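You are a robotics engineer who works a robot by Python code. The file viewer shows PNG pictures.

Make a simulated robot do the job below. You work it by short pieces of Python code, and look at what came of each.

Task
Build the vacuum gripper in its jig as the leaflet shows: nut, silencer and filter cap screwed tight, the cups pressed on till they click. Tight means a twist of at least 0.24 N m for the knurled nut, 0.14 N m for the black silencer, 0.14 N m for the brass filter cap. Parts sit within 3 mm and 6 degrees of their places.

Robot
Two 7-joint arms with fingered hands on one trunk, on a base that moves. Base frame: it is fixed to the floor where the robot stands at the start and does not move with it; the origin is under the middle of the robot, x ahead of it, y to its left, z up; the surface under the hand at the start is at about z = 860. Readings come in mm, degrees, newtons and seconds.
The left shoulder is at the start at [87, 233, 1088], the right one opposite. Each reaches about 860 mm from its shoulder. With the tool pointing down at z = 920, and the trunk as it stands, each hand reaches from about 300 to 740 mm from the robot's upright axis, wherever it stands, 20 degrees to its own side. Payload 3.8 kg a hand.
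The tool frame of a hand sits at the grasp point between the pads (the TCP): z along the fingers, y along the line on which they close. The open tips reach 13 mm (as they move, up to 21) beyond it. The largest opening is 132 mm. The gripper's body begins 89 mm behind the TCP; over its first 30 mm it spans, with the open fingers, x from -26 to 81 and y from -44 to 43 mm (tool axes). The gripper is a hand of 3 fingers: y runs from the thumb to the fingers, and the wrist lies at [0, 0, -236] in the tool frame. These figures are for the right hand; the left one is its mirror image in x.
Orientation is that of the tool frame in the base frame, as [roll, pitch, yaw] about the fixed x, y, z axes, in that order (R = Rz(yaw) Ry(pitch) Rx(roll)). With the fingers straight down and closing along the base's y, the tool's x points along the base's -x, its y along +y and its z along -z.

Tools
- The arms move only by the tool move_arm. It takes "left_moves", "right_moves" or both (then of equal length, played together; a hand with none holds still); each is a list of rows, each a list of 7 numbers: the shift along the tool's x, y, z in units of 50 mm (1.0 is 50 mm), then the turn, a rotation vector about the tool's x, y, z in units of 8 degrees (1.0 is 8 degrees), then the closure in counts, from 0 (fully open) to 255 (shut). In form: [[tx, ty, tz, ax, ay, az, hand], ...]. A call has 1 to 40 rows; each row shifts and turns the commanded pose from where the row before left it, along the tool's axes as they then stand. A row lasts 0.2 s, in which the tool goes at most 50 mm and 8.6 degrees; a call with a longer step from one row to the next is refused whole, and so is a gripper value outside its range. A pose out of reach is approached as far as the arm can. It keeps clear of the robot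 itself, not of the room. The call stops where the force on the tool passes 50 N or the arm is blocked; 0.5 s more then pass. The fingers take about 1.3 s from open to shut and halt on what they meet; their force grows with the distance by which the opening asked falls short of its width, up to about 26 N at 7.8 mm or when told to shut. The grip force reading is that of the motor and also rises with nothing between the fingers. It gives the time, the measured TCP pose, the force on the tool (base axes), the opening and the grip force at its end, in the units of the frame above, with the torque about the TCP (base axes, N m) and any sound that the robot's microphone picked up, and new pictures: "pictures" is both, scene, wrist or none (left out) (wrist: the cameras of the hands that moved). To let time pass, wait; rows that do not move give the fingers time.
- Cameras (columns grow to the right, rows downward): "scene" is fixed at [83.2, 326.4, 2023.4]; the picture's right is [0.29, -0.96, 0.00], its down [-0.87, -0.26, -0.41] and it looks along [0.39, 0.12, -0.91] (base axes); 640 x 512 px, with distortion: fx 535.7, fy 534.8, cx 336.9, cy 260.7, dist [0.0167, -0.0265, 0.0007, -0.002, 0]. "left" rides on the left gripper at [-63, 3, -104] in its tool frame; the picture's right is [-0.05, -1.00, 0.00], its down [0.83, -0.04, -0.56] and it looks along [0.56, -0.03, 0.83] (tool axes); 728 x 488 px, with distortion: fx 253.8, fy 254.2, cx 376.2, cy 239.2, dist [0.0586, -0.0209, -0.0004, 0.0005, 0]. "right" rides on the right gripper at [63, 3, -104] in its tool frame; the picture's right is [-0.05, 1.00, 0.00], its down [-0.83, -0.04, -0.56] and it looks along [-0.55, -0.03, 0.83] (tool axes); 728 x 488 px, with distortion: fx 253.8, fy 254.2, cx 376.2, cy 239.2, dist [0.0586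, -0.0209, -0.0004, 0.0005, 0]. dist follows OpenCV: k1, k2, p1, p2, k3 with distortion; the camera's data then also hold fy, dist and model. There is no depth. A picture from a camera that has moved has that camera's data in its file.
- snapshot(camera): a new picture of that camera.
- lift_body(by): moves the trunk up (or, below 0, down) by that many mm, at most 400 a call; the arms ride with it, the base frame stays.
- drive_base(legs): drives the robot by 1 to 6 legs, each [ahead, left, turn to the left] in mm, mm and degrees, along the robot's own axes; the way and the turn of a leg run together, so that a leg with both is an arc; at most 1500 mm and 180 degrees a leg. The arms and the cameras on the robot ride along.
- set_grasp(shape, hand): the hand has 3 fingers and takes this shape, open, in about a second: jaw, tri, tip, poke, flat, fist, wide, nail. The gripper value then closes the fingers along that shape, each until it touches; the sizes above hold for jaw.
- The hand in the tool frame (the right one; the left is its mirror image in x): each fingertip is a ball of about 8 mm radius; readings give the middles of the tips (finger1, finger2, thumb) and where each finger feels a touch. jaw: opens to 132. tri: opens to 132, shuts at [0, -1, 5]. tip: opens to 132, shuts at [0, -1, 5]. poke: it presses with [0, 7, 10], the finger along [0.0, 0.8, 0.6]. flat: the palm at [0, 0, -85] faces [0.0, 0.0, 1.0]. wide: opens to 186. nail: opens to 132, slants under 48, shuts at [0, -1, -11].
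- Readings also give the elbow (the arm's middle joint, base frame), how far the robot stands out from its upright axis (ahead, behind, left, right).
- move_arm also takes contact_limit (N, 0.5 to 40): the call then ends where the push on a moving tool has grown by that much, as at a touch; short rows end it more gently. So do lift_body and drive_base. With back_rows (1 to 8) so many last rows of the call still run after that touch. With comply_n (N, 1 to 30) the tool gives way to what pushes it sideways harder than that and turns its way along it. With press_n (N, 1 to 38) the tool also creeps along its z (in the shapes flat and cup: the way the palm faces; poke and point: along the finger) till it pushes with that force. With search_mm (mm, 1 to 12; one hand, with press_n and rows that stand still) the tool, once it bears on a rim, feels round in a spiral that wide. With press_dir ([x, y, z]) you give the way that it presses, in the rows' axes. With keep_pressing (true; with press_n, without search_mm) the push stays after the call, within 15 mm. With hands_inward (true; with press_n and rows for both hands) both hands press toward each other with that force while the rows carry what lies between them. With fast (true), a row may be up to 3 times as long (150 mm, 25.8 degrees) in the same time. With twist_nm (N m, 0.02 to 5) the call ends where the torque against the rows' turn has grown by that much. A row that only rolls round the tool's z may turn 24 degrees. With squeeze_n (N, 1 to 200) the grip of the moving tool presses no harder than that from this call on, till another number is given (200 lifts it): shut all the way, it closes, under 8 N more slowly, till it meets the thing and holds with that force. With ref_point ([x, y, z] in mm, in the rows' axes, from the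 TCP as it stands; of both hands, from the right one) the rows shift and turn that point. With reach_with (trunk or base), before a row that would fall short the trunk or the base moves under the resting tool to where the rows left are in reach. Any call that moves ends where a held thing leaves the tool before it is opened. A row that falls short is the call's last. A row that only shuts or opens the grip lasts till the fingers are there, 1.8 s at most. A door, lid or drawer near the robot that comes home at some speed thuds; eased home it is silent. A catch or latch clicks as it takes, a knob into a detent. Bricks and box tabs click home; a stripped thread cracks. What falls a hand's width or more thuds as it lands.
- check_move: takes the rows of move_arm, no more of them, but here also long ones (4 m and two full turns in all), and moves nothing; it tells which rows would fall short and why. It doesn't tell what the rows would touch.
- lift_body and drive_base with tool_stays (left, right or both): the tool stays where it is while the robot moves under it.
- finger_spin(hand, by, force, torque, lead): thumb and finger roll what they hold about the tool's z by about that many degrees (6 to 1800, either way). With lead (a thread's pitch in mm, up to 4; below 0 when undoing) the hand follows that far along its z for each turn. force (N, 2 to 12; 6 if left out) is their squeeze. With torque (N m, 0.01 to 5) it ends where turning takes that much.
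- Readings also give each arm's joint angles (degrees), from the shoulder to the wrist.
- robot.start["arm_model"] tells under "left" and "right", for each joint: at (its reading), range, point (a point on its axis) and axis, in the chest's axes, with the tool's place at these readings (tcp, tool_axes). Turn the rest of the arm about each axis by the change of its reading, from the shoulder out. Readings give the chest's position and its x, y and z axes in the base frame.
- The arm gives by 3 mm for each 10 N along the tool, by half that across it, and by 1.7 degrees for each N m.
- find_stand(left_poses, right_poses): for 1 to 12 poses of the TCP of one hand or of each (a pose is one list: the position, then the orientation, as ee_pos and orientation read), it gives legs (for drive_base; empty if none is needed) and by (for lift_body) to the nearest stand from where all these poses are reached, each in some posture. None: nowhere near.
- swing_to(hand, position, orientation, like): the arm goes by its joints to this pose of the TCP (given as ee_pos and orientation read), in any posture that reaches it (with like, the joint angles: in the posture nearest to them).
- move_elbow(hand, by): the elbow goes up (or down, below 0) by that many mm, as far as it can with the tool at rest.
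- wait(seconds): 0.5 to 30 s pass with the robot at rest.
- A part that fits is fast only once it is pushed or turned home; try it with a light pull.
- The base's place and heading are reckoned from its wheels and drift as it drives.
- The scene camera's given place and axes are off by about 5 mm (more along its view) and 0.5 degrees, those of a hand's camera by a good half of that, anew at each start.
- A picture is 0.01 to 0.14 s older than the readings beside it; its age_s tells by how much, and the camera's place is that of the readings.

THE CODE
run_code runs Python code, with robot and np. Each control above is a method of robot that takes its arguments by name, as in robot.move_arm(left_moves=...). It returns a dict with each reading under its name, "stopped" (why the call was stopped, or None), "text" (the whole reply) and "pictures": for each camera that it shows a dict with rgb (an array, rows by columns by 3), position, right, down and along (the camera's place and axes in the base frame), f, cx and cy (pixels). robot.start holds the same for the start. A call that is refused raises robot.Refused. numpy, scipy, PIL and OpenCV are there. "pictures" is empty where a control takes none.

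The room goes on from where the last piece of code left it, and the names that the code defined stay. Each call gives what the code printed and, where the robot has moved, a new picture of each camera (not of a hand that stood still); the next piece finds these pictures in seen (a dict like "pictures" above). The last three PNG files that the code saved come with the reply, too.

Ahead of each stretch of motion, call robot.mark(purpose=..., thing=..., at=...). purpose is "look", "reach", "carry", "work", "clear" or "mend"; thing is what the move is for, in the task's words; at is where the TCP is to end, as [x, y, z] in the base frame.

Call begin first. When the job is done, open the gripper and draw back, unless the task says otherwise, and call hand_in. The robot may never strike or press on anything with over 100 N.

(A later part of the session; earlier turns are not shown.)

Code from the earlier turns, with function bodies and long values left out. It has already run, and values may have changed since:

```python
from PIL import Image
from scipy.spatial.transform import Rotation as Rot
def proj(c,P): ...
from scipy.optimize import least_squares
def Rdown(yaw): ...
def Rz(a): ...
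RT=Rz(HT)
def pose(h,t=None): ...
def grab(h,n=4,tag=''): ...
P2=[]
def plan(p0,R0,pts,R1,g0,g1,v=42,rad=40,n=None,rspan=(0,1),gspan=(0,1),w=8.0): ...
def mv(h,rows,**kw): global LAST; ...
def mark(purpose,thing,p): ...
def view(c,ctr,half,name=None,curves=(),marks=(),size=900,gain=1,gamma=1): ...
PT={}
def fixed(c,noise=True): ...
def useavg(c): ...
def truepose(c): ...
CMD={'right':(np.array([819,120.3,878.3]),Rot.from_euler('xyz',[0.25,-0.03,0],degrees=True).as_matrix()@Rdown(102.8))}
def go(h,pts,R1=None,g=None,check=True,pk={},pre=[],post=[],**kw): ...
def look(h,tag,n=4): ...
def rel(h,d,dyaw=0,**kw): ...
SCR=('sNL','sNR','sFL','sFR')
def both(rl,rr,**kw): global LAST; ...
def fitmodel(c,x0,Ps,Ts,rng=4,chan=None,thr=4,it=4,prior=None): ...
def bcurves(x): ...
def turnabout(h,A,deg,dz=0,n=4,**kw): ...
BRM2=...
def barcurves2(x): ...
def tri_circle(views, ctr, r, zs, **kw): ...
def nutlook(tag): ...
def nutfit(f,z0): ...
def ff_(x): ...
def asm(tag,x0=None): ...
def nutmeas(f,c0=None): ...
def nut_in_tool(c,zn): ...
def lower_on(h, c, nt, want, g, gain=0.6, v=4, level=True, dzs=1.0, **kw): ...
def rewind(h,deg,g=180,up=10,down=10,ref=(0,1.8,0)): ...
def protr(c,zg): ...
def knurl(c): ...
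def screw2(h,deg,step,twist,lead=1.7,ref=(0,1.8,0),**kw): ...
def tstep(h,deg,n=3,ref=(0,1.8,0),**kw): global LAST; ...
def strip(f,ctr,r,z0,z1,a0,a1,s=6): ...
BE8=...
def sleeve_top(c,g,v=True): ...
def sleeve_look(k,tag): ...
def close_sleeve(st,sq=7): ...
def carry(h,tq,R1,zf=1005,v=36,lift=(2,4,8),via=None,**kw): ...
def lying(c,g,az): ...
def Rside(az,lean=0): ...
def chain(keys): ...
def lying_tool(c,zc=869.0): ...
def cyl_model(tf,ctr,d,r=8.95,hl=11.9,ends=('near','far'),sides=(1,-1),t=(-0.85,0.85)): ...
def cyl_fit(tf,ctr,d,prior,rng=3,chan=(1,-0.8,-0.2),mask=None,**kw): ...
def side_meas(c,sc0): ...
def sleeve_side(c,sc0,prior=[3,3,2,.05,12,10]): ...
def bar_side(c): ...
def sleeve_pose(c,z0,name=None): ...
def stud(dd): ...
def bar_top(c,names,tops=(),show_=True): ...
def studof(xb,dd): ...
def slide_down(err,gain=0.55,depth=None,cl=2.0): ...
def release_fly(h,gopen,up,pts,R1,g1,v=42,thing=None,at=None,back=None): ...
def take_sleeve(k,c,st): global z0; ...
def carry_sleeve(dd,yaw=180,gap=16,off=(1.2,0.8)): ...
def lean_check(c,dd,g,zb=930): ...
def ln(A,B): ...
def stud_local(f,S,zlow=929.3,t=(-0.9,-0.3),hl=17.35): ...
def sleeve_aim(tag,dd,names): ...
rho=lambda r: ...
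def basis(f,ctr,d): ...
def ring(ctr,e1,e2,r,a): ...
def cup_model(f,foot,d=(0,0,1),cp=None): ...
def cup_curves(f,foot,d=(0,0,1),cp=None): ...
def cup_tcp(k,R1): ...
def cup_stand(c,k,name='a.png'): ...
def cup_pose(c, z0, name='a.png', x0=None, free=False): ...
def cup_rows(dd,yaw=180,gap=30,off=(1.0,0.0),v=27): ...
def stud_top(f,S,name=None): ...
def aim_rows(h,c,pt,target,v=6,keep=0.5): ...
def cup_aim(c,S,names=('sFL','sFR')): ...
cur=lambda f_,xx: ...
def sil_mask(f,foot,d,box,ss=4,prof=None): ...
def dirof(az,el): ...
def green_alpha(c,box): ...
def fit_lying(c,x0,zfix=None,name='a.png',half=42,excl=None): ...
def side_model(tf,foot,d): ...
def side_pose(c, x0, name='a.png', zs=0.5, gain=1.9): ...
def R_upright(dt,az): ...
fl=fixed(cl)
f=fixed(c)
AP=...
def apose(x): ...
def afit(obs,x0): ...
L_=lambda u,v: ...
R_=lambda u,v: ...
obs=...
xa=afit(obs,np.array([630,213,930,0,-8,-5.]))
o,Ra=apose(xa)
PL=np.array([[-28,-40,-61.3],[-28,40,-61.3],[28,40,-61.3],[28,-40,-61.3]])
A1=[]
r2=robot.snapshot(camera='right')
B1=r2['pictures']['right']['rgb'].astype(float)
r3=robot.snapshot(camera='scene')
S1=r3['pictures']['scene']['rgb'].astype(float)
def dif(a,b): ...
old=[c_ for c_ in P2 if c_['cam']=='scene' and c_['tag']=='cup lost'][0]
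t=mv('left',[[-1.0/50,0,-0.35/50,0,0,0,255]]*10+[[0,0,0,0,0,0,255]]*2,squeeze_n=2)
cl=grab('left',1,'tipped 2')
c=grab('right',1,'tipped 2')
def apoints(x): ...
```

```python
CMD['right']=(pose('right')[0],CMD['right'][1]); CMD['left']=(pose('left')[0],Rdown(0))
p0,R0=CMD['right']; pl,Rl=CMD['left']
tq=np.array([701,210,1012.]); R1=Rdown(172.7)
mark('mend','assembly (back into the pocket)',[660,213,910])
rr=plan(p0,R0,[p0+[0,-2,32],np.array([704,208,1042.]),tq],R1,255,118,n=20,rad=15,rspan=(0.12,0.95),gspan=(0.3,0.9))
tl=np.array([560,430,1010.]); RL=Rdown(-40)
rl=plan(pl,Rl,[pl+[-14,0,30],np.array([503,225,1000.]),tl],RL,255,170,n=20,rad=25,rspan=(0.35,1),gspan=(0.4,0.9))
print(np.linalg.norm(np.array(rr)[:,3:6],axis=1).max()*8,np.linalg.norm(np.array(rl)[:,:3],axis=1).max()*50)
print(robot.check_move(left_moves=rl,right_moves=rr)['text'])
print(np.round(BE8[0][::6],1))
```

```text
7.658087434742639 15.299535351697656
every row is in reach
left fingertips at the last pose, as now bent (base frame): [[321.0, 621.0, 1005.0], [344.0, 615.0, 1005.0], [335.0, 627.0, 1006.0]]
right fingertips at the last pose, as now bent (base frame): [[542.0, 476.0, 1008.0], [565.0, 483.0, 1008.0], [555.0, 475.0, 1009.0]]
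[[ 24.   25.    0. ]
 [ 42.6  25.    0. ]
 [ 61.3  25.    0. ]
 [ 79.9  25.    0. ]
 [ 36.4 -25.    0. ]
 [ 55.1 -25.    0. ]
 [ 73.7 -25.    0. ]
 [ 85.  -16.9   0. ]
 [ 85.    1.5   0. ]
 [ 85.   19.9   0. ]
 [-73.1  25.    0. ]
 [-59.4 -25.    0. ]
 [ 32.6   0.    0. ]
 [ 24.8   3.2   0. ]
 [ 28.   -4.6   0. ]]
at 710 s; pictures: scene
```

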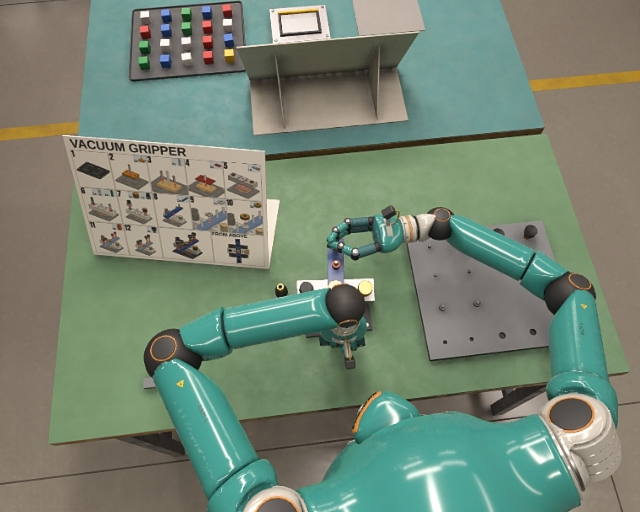

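```python
t=both(rl,rr)
if t and not t['stopped']: CMD['right']=(tq,R1); CMD['left']=(tl,RL)
print([l for l in t['text'].split('\n') if 'heard' in l],RT.T@np.array(t['right_elbow']))
c=look('right','over leaning',3); cl=look('left','left aside',3)
f=fixed(c); o,Ra=apose(xa)
def body_from(xa): 
    o,Ra=apose(xa); return np.r_[o+Ra@[0,0,-12.3],Rot.from_matrix(Ra@Rz(90)).as_euler('xyz',degrees=True)]
def a_from_body(xb):
    Rb=Rot.from_euler('xyz',xb[3:],degrees=True).as_matrix()@Rz(-90); return np.r_[xb[:3]+Rb@[0,0,12.3],Rot.from_matrix(Rb).as_euler('xyz',degrees=True)]
xb_,r_,n_=fitmodel(f,body_from(xa),*BE8,rng=5,it=6); print('body',np.round(a_from_body(xb_),2),r_,n_)
xr0=np.r_[xa[:3],Rot.from_matrix(Ra@Rz(180)).as_euler('xyz',degrees=True)]
xr_,r_,n_=fitmodel(f,xr0,*BRM2,rng=4,chan=(0,-1,1),it=5,prior=[2,2,1,2,1,3]); print('bar',np.round(xr_,2),np.round(xr0,2),r_,n_)
view(f,(380,150),(190,150),'a.png',curves=list(bcurves(xb_))[:3]+list(barcurves2(xr_)),size=1140)
view(fixed(cl),o-[0,0,20],(110,90),'b.png',marks=apoints(xa),size=1100,gain=1.3);
```

```text
left p [ 559.37  431.09 1010.3 ] yaw 320.0 tilt [0.26 0.31] F [-0.05  0.13  0.6 ] M [ 0.03 -0.01 -0.03] w 44.2 gf 0.1 stop: None
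   > left joints allow a turn about the tool's z of: [90.0, -250.0]
   > right joints allow a turn about the tool's z of: [180.0, -160.0]
   tips [[-11.4, 30.3, 4.7], [12.3, 30.9, 4.9], [-0.7, -31.3, 3.4]] q [78.3, 73.1, -51.2, 114.6, 95.9, -99.0, -79.9]
right p [ 701.43  208.05 1013.8 ] yaw 172.9 tilt [-0.2   0.02] F [ 0.4   0.15 -0.1 ] M [-0.03 -0.02  0.01] w 70.3 gf 0.1 stop: None
   > left joints allow a turn about the tool's z of: [90.0, -250.0]
   > right joints allow a turn about the tool's z of: [180.0, -160.0]
   tips [[12.4, 43.3, 4.8], [-11.3, 43.6, 5.1], [0.1, -43.7, 3.8]] q [106.0, 29.3, -75.3, 69.7, 98.2, -92.1, -10.3]
[] [ 585.7   -66.76 1233.6 ]
look over leaning [ 700.98  209.36 1012.97] 172.90 [-0.24  0.03] vs cmd [-0.02 -0.64  0.97] [0.03 0.24 0.2 ]
look left aside [ 559.22  430.92 1009.9 ] 320.02 [0.2  0.29] vs cmd [-0.78  0.92 -0.1 ] [ 0.29 -0.2   0.02]
body [641.43 212.6  937.94   0.96 -15.47  -6.95] 0.41924062098014014 35
bar [641.09 213.22 934.52  -0.82  11.35 173.7 ] [642.38 212.24 933.22  -1.23  10.75 172.96] 0.10736730086972548 73
a.png origin (190, 0) scale 3
b.png origin (159, 237) scale 5
at 717 s; pictures: scene, right, left, a.png, b.png
```

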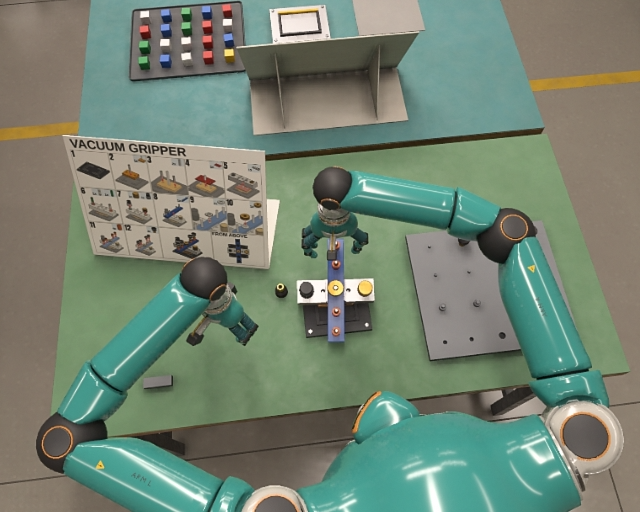

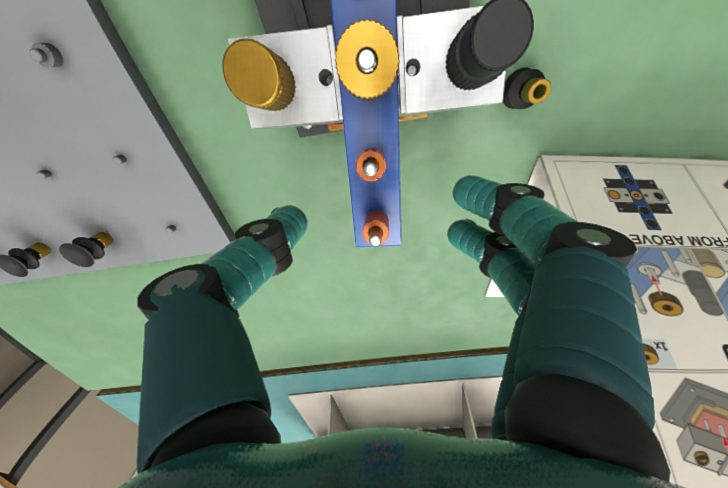

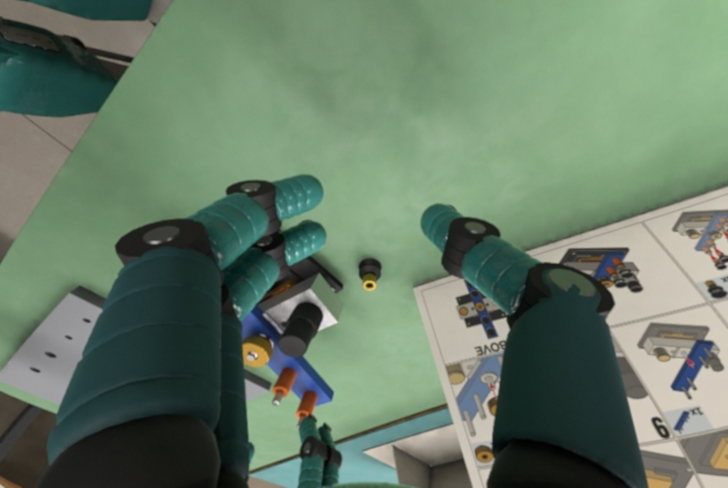

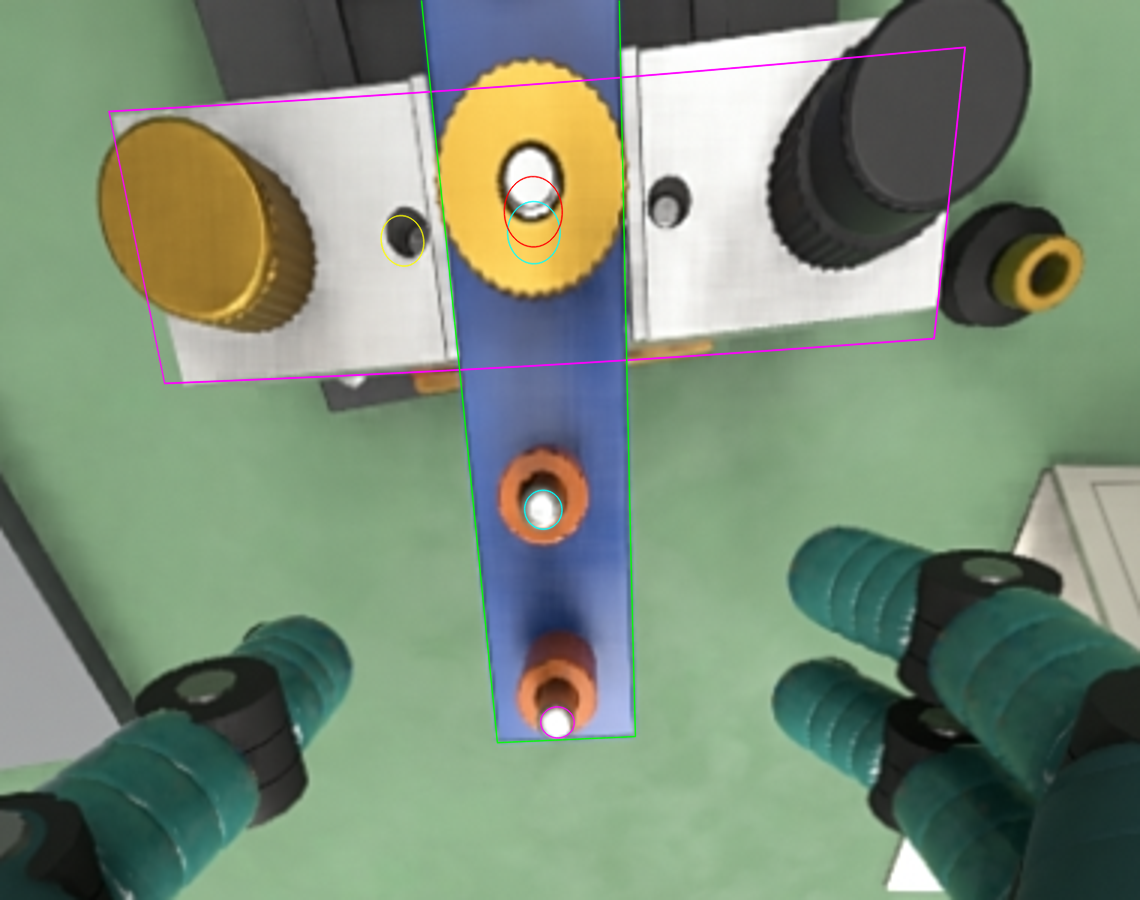

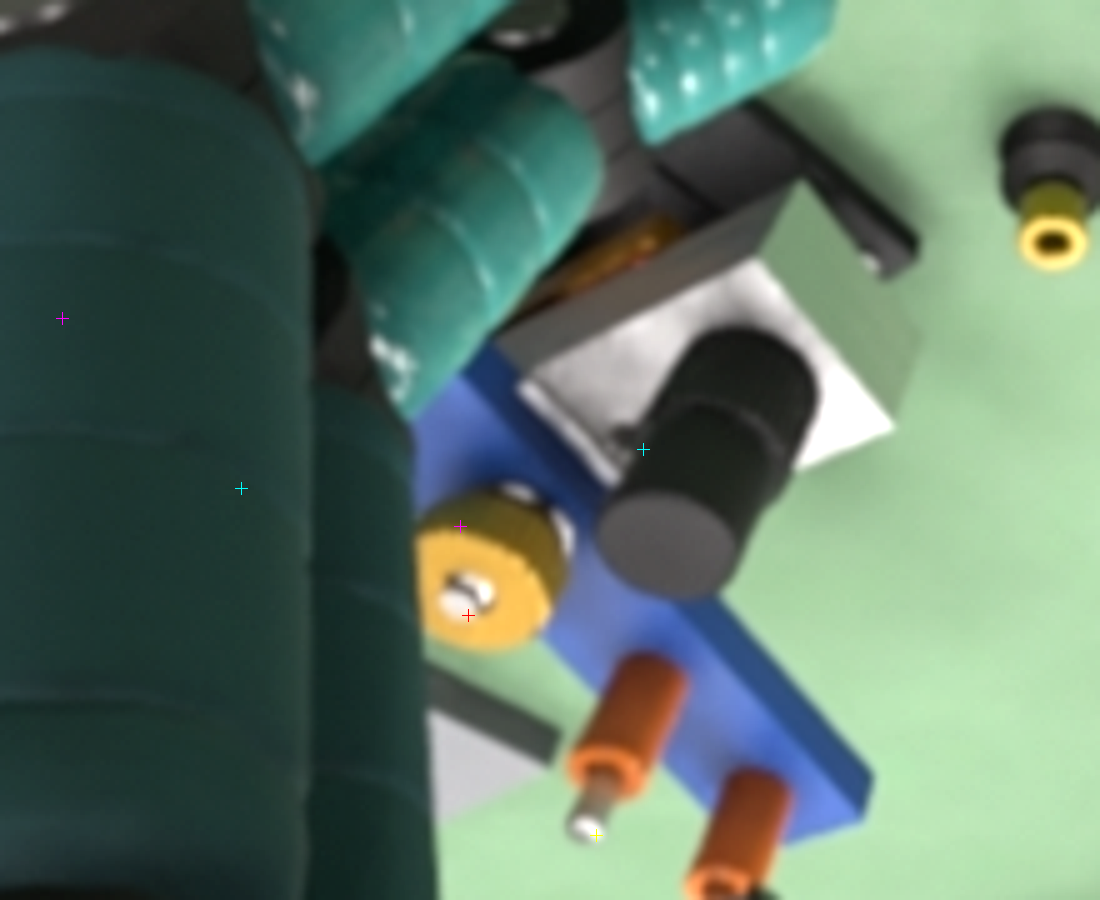

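```python
best=None
for yw in (-5,-4,-3):
    x0=body_from(np.array([640.5,213.2,934,0.8,-11.2,yw])); r=fitmodel(f,x0,*BE8,rng=4,it=6,prior=[3,3,2,2,2,3]); print(np.round(a_from_body(r[0]),2),r[1:])
    if best is None or r[1]/r[2]<best[1]/best[2]: best=r
xb_=best[0]; xa=a_from_body(xb_); o,Ra=apose(xa)
view(f,(380,80),(190,80),'a.png',curves=list(bcurves(xb_))[:3],size=1140)
print('plate corners\n',np.round(PL@Ra.T+o,1))
for y_ in (-43,43): print(y_,np.round(o+Ra@[25,y_,-28],1))
```

```text
[640.2  213.31 934.36   1.29 -10.34  -4.67] (np.float64(0.1039656894669915), np.int64(72))
[640.2  213.31 934.31   1.32 -10.3   -4.68] (np.float64(0.10696223515387647), np.int64(72))
[640.21 213.32 934.32   1.28 -10.29  -4.67] (np.float64(0.10290146690792465), np.int64(72))
a.png origin (190, 0) scale 3
plate corners
 [[620.7 176.2 868.1]
 [626.9 255.9 869.9]
 [681.8 251.4 879.9]
 [675.6 171.7 878.1]]
-43 [666.4 168.7 910.3]
43 [673.1 254.4 912.2]
at 717 s; pictures: a.png
```

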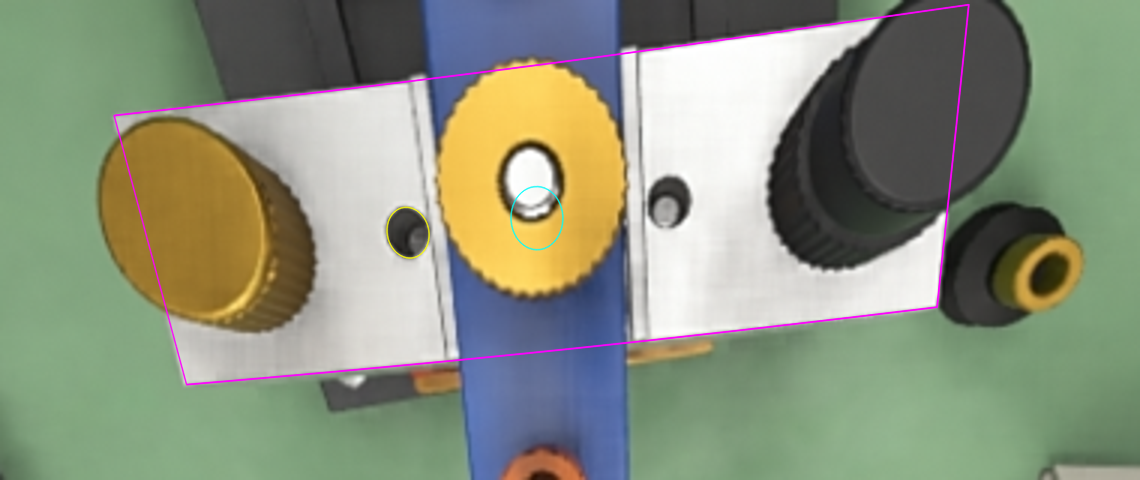

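```python
t=go('right',[np.array([696,212.5,965.]),np.array([695,213,917.5])],pk=dict(v=14,rad=20),contact_limit=3)
if not t['stopped']:
    t=go('right',[np.array([688,213,917.]),np.array([668,213,913.5])],pk=dict(v=2.0,rad=3),contact_limit=6)
    print(t.get('right_touch'),[l for l in t['text'].split('\n') if 'heard' in l])
c=look('right','pushing 1',2); f=fixed(c)
p,R=truepose(c); x0=xa.copy(); x0[0]=p[0]-14.7-25-3.5; x0[2]=932.5; x0[3:]=[0.3,-7,-0.5]
r=fitmodel(f,body_from(x0),*BE8,rng=5,it=6,prior=[3,3,2,2,2,3]); xa=a_from_body(r[0]); o,Ra=apose(xa); print(np.round(xa,2),r[1:]); print('plate corners\n',np.round(PL@Ra.T+o,1))
view(f,(380,140),(250,140),'a.png',curves=list(bcurves(r[0]))[:3],size=1000);
```

```text
right p [694.35 213.53 917.3 ] yaw 172.7 tilt [-0.31 -0.06] F [0.49 0.11 1.1 ] M [ 0.02 -0.04 -0.02] w 70.3 gf 0.1 stop: None
   > right joints allow a turn about the tool's z of: [180.0, -160.0]
   tips [[12.4, 43.3, 4.8], [-11.3, 43.6, 5.1], [0.1, -43.7, 3.8]] q [98.5, 26.7, -79.7, 71.4, 92.8, -83.8, -8.5]
right p [686.03 211.36 917.  ] yaw 172.1 tilt [-0.09  0.11] F [1.34 1.04 1.  ] M [ 0.    0.   -0.07] w 70.8 gf 0.0 stop: stopped in row 9 (right hand): the force on the tool changed by as much as was asked; the commanded pose now lies on the row's line, as far along as the tool got
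   > right_touch: [[18.5, 43.2, 5.9], -, -]
   > right joints allow a turn about the tool's z of: [180.0, -160.0]
   > stopped in row 9 (right hand): the force on the tool changed by as much as was asked; the commanded pose now lies on the row's line, as far along as the tool got
   tips [[12.1, 44.4, 5.1], [-11.3, 43.6, 5.1], [0.0, -45.0, 4.5]] q [98.2, 27.5, -79.6, 74.7, 92.0, -83.5, -5.4]
   CMD reset
[[18.5, 43.2, 5.9], None, None] []
look pushing 1 [685.55 211.96 916.65] 172.05 [-0.1   0.14] vs cmd [-0.48  0.61 -0.35] [ 0.03  0.01 -0.05]
[643.58 212.23 932.74   1.3   -5.81  -1.22] (np.float64(0.6053296546171337), np.int64(43))
plate corners
 [[621.2 174.1 868. ]
 [622.7 254.1 869.8]
 [678.4 252.9 875.5]
 [676.9 172.9 873.7]]
a.png origin (130, 0) scale 2
at 723 s; pictures: scene, right, a.png
```

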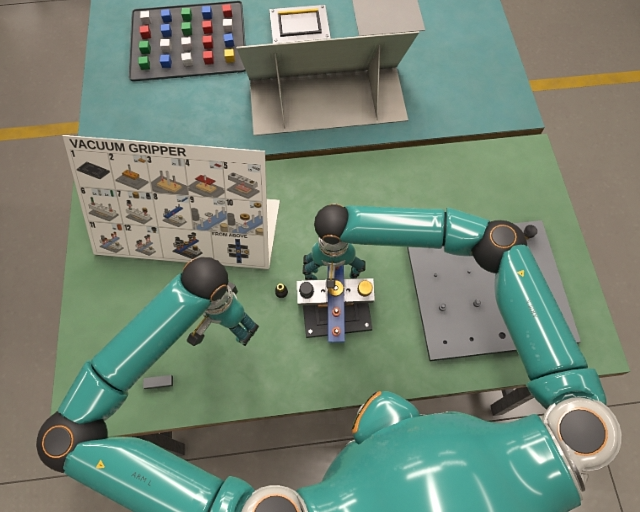

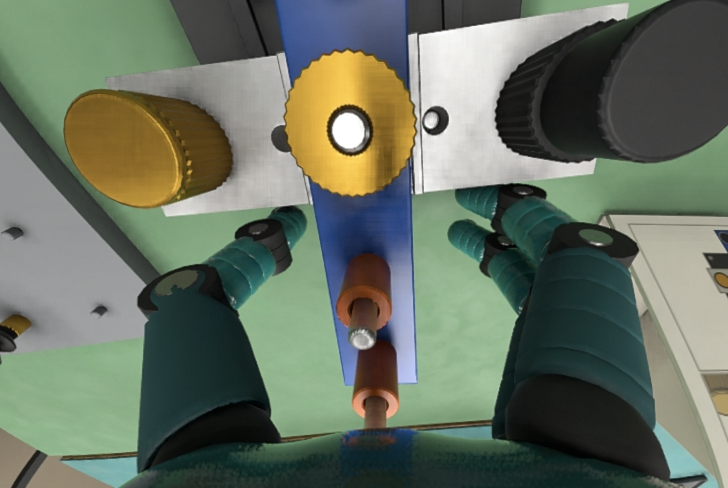

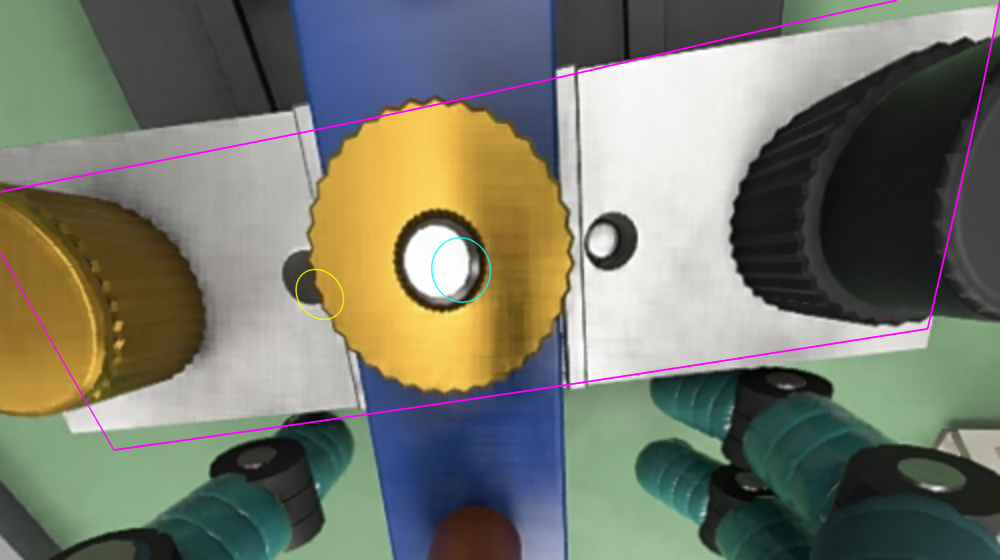

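```python
xa0=np.array([640.2,213.3,934.3,1.3,-10.3,-4.7])
r=fitmodel(f,body_from(xa0),*BE8,rng=5,it=6,prior=[3,3,2,2,2,3]); xa=a_from_body(r[0]); o,Ra=apose(xa); print(np.round(xa,2),r[1:]); print('plate corners\n',np.round(PL@Ra.T+o,1))
def pocket():
    C=np.array([619.9,213.9]); out=[]
    for hx,hy,z in ((29.5,41.5,874),(29.5,41.5,868)):
        P=np.array([[hx,hy],[-hx,hy],[-hx,-hy],[hx,-hy],[hx,hy]])+C; P=np.vstack([P[i]+np.linspace(0,1,20)[:,None]*(P[i+1]-P[i]) for i in range(4)]); out.append(np.c_[P,np.full(len(P),z)])
    return out
view(f,(380,110),(270,110),'a.png',curves=list(bcurves(r[0]))[:3]+pocket(),size=1080,gain=1.3,gamma=0.8)
cl=grab('left',2,'aside 2'); useavg(cl); fl=fixed(cl)
Q=np.vstack([PL,PL[:1]])@Ra.T+o
view(fl,[630,250,875],(50,45),'b.png',curves=pocket()+[Q,Q+Ra@[0,0,16]],size=1000,gain=2.0,gamma=0.7)
cs=grab('scene',3,'leaning'); view(cs,(336,305),(48,45),'c.png',size=960,gain=1.8,gamma=0.7);
```

```text
[640.49 212.13 934.39   0.95 -10.79  -4.36] (np.float64(0.19430002275925118), np.int64(80))
plate corners
 [[621.7 174.5 868.3]
 [627.5 254.3 869.6]
 [682.4 250.1 880.1]
 [676.5 170.3 878.8]]
a.png origin (110, 0) scale 2
b.png origin (242, 239) scale 10
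c.png origin (288, 260) scale 10
at 723 s; pictures: a.png, b.png, c.png
```

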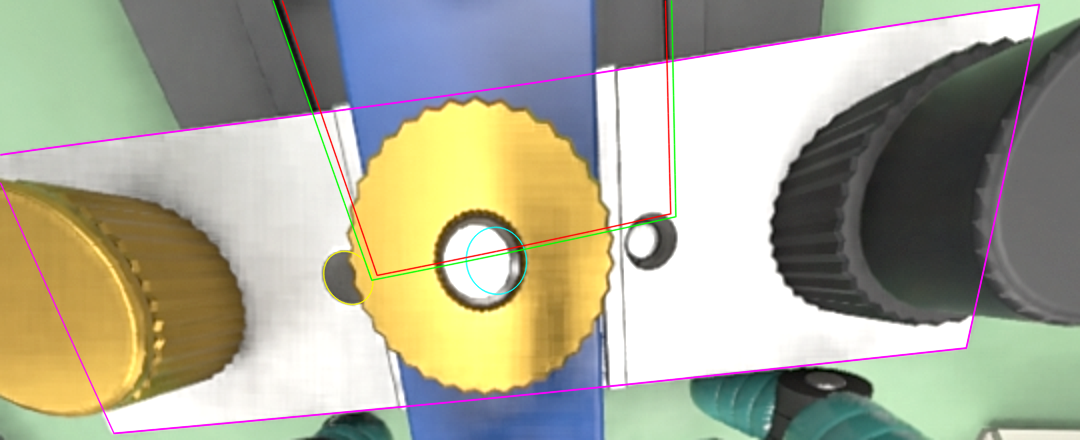

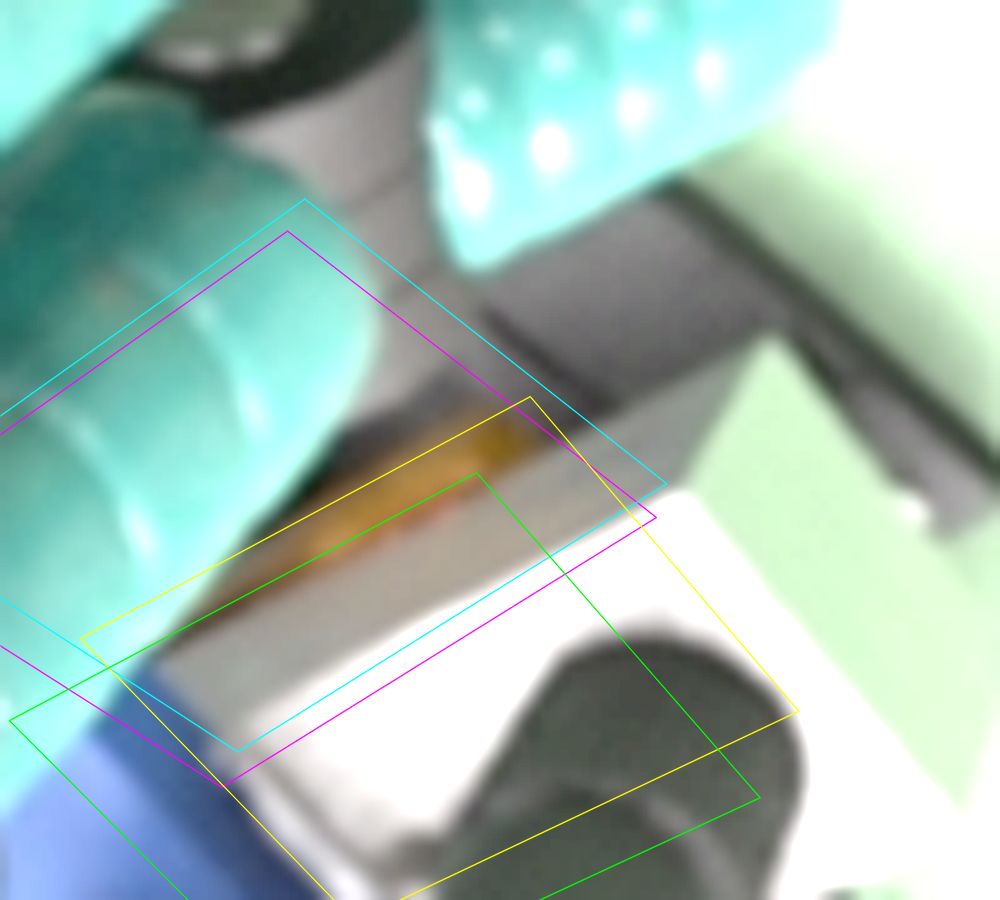

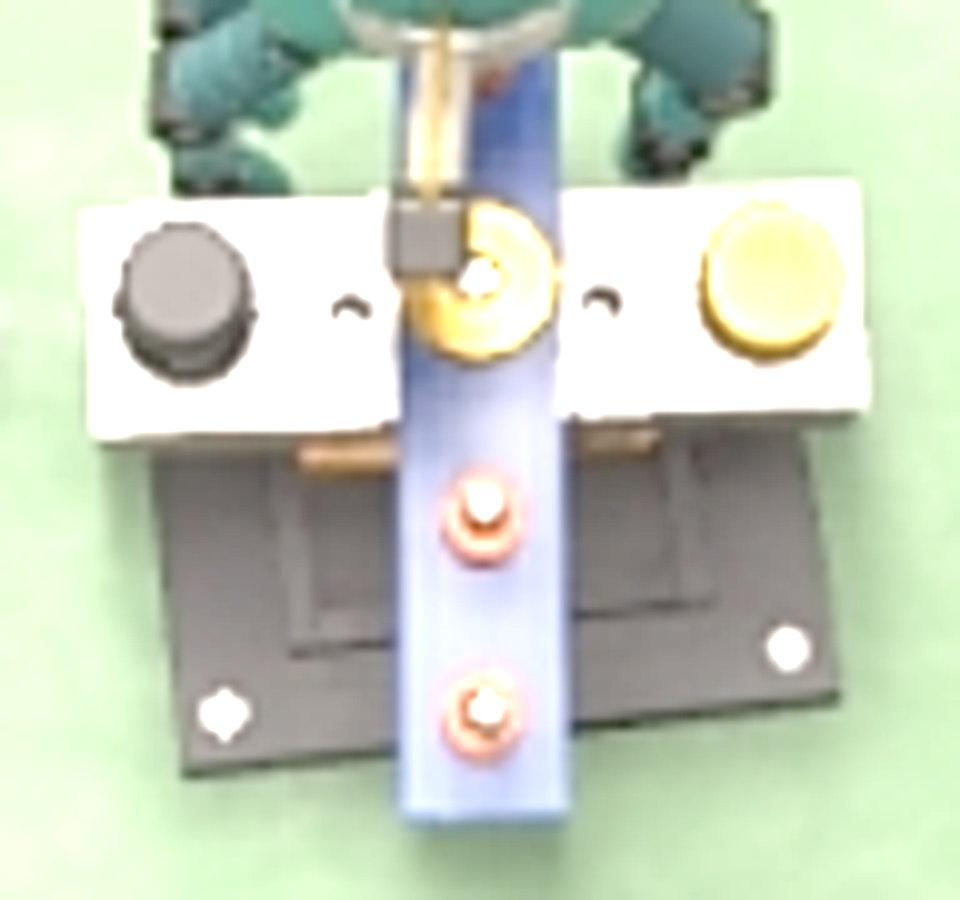

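```python
CMD['right']=(CMD['right'][0],CMD['right'][1]); p0=CMD['right'][0].copy()
t=go('right',[p0+[5,0.8,-3],p0+[5,1.2,-8]],Rdown(172.7),pk=dict(v=3.5,rad=3))
p1=CMD['right'][0].copy()
t=go('right',[p1+[-14,0,0.5]],pk=dict(v=1.6),contact_limit=14,post=[[0,0,0,0,0,0,118]]*2)
print(t.get('right_touch'),t.get('right_mean force'),[l for l in t['text'].split('\n') if 'heard' in l])
def afit_body(c,guesses):
    f=fixed(c); best=None
    for g in guesses:
        r=fitmodel(f,body_from(np.array(g,float)),*BE8,rng=5,it=6,prior=[3,3,2,2,2,3]); sc=r[1]/r[2]**2
        if best is None or sc<best[0]: best=(sc,r)
    r=best[1]; xa=a_from_body(r[0]); o,Ra=apose(xa); print('assembly',np.round(xa,2),'res %.2f n %d'%r[1:]); print('plate corners',np.round(PL@Ra.T+o,1).tolist())
    view(f,(380,140),(290,140),'a.png',curves=list(bcurves(r[0]))[:3]+pocket(),size=1160); return xa
c=look('right','pushing 2',2)
xa=afit_body(c,[xa+[dx,0,dz,-rl_,dp,dy] for dx in (0,-3,-6,-9) for dz,dp in ((0,0),(-1,2),(1,-3)) for rl_,dy in ((0,0),(0.5,2),(1,4))])
```

```text
right p [689.2  214.75 908.  ] yaw 173.2 tilt [-0.11 -0.09] F [ 0.77  0.75 -0.5 ] M [ 0.02  0.01 -0.07] w 70.2 gf 0.0 stop: None
   > right_touch: [[18.7, 40.9, 6.0], -, -]
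   > right joints allow a turn about the tool's z of: [180.0, -160.0]
   tips [[12.5, 43.3, 6.2], [-11.3, 43.6, 5.1], [0.0, -45.0, 4.5]] q [97.7, 26.3, -79.9, 72.6, 91.6, -83.1, -7.4]
right p [676.7  214.01 909.1 ] yaw 173.2 tilt [-0.01 -0.1 ] F [ 4.03  1.15 -0.4 ] M [-0.02 -0.05 -0.04] w 70.1 gf 0.1 stop: None
   > right_touch: [[18.8, 42.8, 6.3], -, [7.4, -44.8, 5.0]]
   > right joints allow a turn about the tool's z of: [180.0, -160.0]
   tips [[12.1, 42.5, 5.6], [-11.3, 43.6, 5.1], [0.7, -43.6, 3.9]] q [97.5, 27.4, -79.7, 76.6, 91.1, -83.1, -4.4]
[[18.8, 42.8, 6.3], None, [7.4, -44.8, 5.0]] [3.98, 3.29, -0.54] []
look pushing 2 [676.98 213.83 908.71] 173.13 [ 0.01 -0.08] vs cmd [-0.05  1.27 -0.79] [-0.08 -0.01  0.43]
assembly [634.5  212.95 932.8    0.39  -9.03  -0.08] res 0.11 n 69
plate corners [[616.5, 173.4, 867.6], [616.5, 253.4, 868.1], [671.8, 253.3, 876.9], [671.8, 173.3, 876.4]]
a.png origin (90, 0) scale 2
at 727 s; pictures: scene, right, a.png
```

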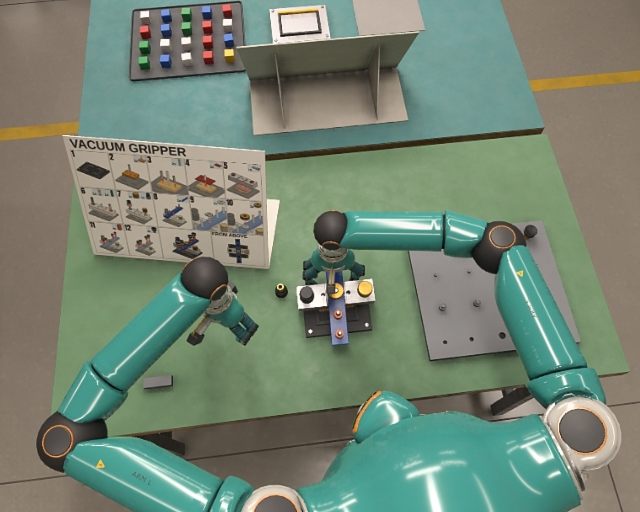

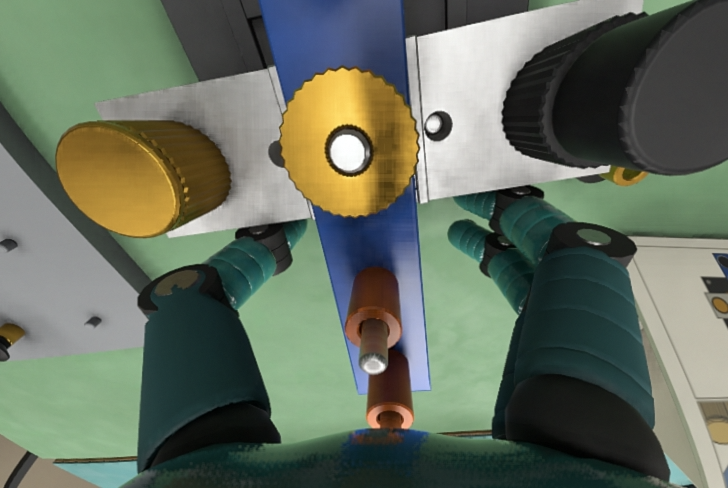

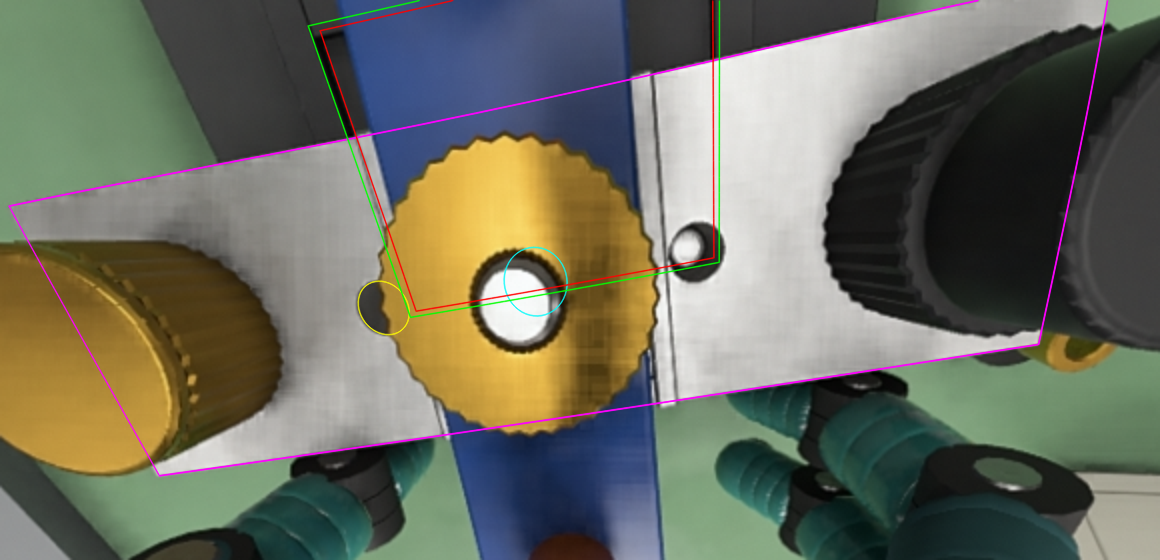

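```python
p1=CMD['right'][0].copy()
t=go('right',[p1+[-22,0,-3]],pk=dict(v=1.7),contact_limit=8,post=[[0,0,0,0,0,0,118]]*2)
print(t.get('right_touch'),t.get('right_mean force'),[l for l in t['text'].split('\n') if 'heard' in l])
c=look('right','pushing 3',2); p,R=truepose(c)
xa=afit_body(c,[[p[0]-12.5-25-dx,213,929.3+0.45*th,0,-th,0] for th in (0,2,4,6,8) for dx in (th*0.5-1.5,th*0.5+1)])
```

```text
right p [656.28 213.22 906.  ] yaw 172.9 tilt [-0.01 -0.1 ] F [6.15 0.75 0.5 ] M [ 0.02  0.01 -0.09] w 70.6 gf 0.0 stop: None
   > right_touch: [[17.2, 42.6, 5.6], -, [7.7, -46.0, 3.4]]
   > right joints allow a turn about the tool's z of: [170.0, -170.0]
   tips [[11.5, 43.7, 4.2], [-11.3, 43.6, 5.1], [0.2, -45.2, 4.6]] q [97.0, 28.5, -79.7, 82.0, 90.2, -82.9, 0.1]
[[17.2, 42.6, 5.6], None, [7.7, -46.0, 3.4]] [5.46, 2.25, -0.45] []
look pushing 3 [656.68 213.58 905.88] 172.87 [-0.01 -0.08] vs cmd [ 1.66  1.02 -0.62] [-0.08  0.01  0.17]
assembly [616.18 213.89 931.33   0.42  -5.41  -0.84] res 0.19 n 69
plate corners [[593.5, 174.7, 867.4], [594.7, 254.7, 868.0], [650.4, 253.8, 873.2], [649.3, 173.8, 872.7]]
a.png origin (90, 0) scale 2
at 731 s; pictures: scene, right, a.png
```

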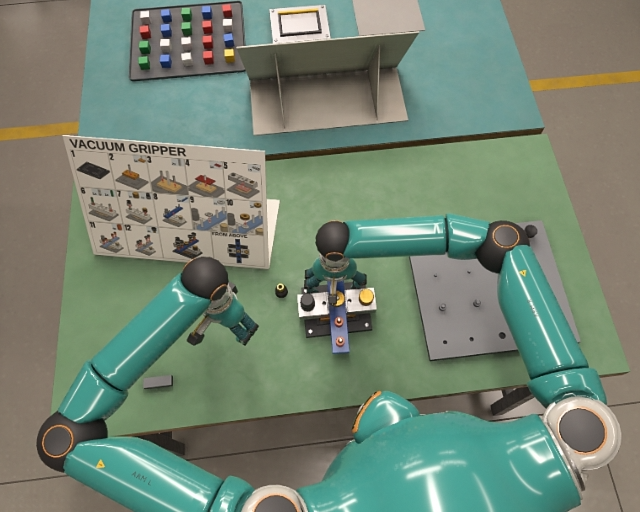

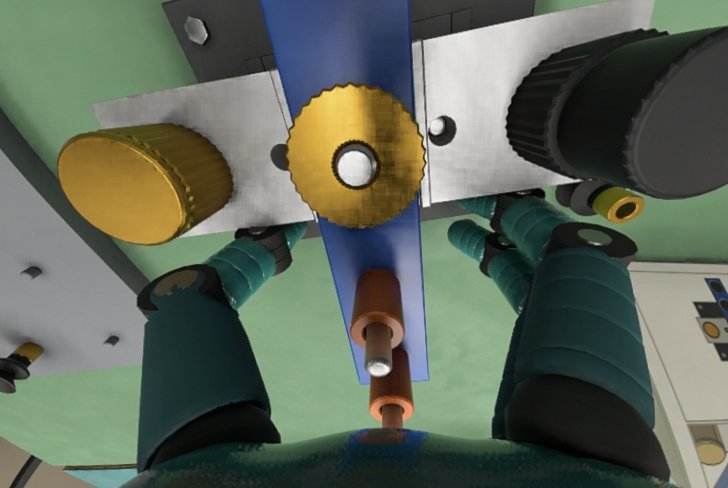

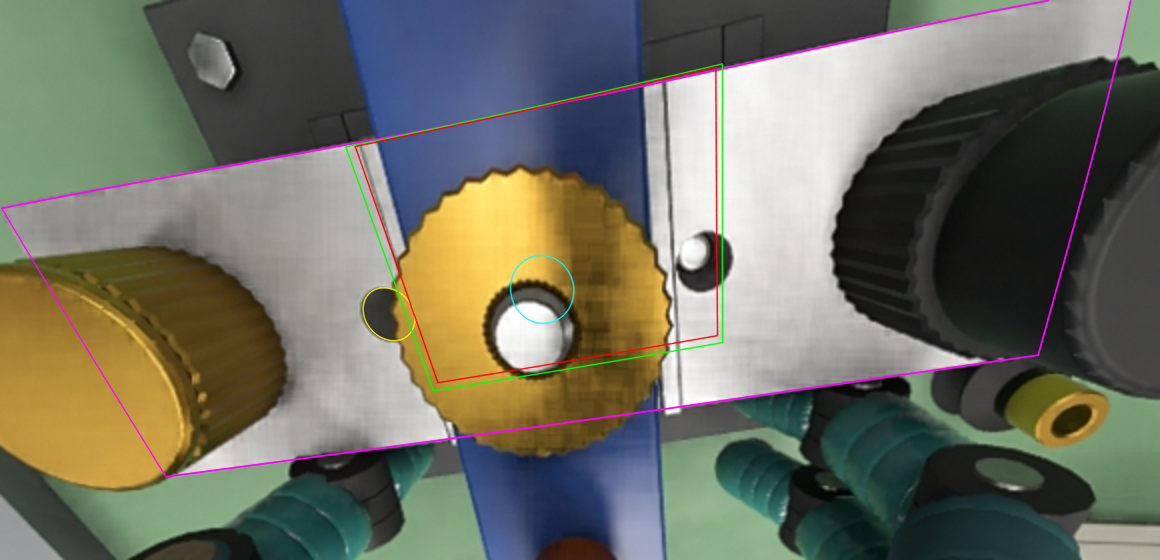

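```python
t=rel('right',[-2.4,0,0],dyaw=0.7,pk=dict(n=4),contact_limit=5,post=[[0,0,0,0,0,0,118]]*2)
print(t.get('right_touch'),t.get('right_mean force'),[l for l in t['text'].split('\n') if 'heard' in l])
c=look('right','pushing 4',2); p,R=truepose(c)
xa=afit_body(c,[[p[0]-12.5-25-dx,213,929.3+0.45*th,0,-th,0] for th in (0,2,4,6) for dx in (th*0.5-1.5,th*0.5+1)])
```

```text
right p [653.55 213.01 905.9 ] yaw 173.2 tilt [-0.1   0.01] F [9.11 0.51 0.8 ] M [-0.03 -0.03 -0.26] w 70.6 gf 0.2 stop: None
   > right_touch: [[17.5, 43.0, 6.1], -, [7.9, -45.2, 3.9]]
   > right joints allow a turn about the tool's z of: [170.0, -170.0]
   tips [[11.5, 43.7, 4.2], [-11.3, 43.6, 5.1], [0.0, -44.2, 3.9]] q [96.9, 28.6, -79.6, 82.2, 90.3, -83.0, -0.1]
[[17.5, 43.0, 6.1], None, [7.9, -45.2, 3.9]] [8.74, 4.39, -0.52] []
look pushing 4 [654.19 213.74 906.23] 173.15 [-0.18  0.05] vs cmd [ 1.56  1.18 -0.27] [ 0.05  0.18 -0.25]
assembly [613.98 214.33 931.65   0.45  -5.58  -0.85] res 0.13 n 68
plate corners [[591.5, 175.1, 867.6], [592.6, 255.1, 868.2], [648.4, 254.3, 873.7], [647.3, 174.3, 873.1]]
a.png origin (90, 0) scale 2
at 732 s; pictures: scene, a.png
```

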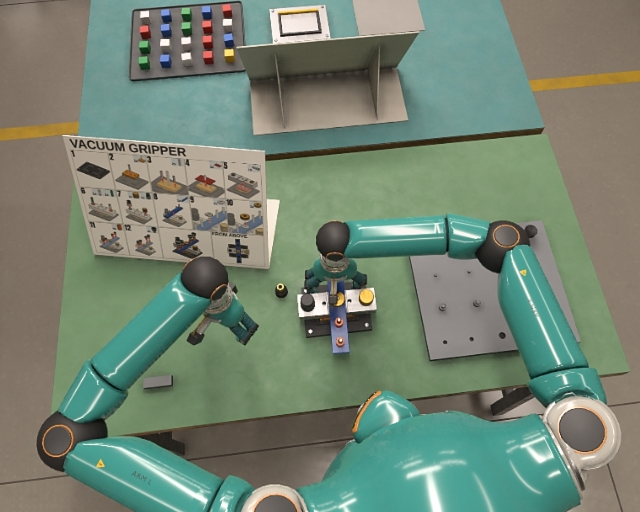

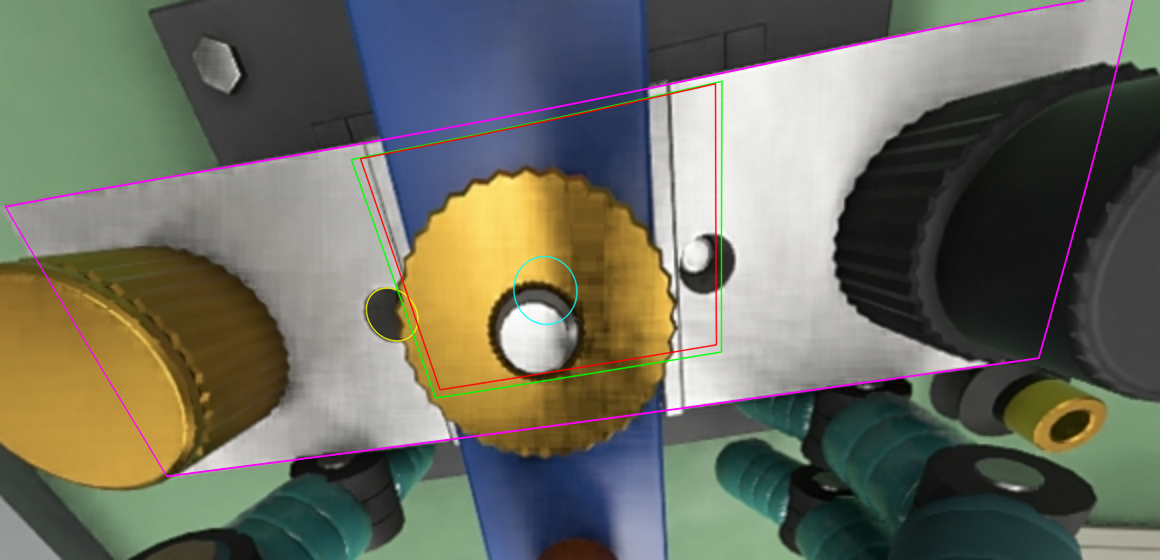

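```python
p1=CMD['right'][0].copy()
t=go('right',[p1+[5.5,0.3,-3.5],p1+[13,0.5,-3.5]],pk=dict(v=1.2,rad=2),contact_limit=12,post=[[0,0,0,0,0,0,118]]*2)
print(t.get('right_touch'),t.get('right_mean force'),[l for l in t['text'].split('\n') if 'heard' in l])
c=look('right','reseated',2); p,R=truepose(c)
xa=afit_body(c,[[619.5-th*1.05+dx,214,929.3+0.45*th,0,-th,-0.5] for th in (0,2,4,5.5) for dx in (-1,1)])
```

```text
right p [663.89 213.08 901.6 ] yaw 174.0 tilt [-0.51 -0.05] F [-0.2  -0.68  0.4 ] M [-0.    0.04 -0.02] w 70.8 gf 0.0 stop: None
   > right joints allow a turn about the tool's z of: [170.0, -160.0]
   tips [[12.4, 43.4, 5.8], [-11.3, 43.6, 5.1], [-0.4, -45.1, 4.4]] q [96.5, 27.7, -79.5, 79.1, 90.4, -83.0, -3.2]
None [0.11, 0.21, -0.22] []
look reseated [664.12 213.22 902.02] 173.94 [-0.45 -0.06] vs cmd [-1.51  0.17 -0.98] [-0.05  0.45  0.54]
assembly [615.95 211.93 933.19   1.29  -1.7   -0.47] res 0.11 n 53
plate corners [[589.5, 173.5, 870.2], [590.1, 253.5, 872.0], [646.1, 253.0, 873.7], [645.5, 173.1, 871.9]]
a.png origin (90, 0) scale 2
at 736 s; pictures: scene, right, a.png
```

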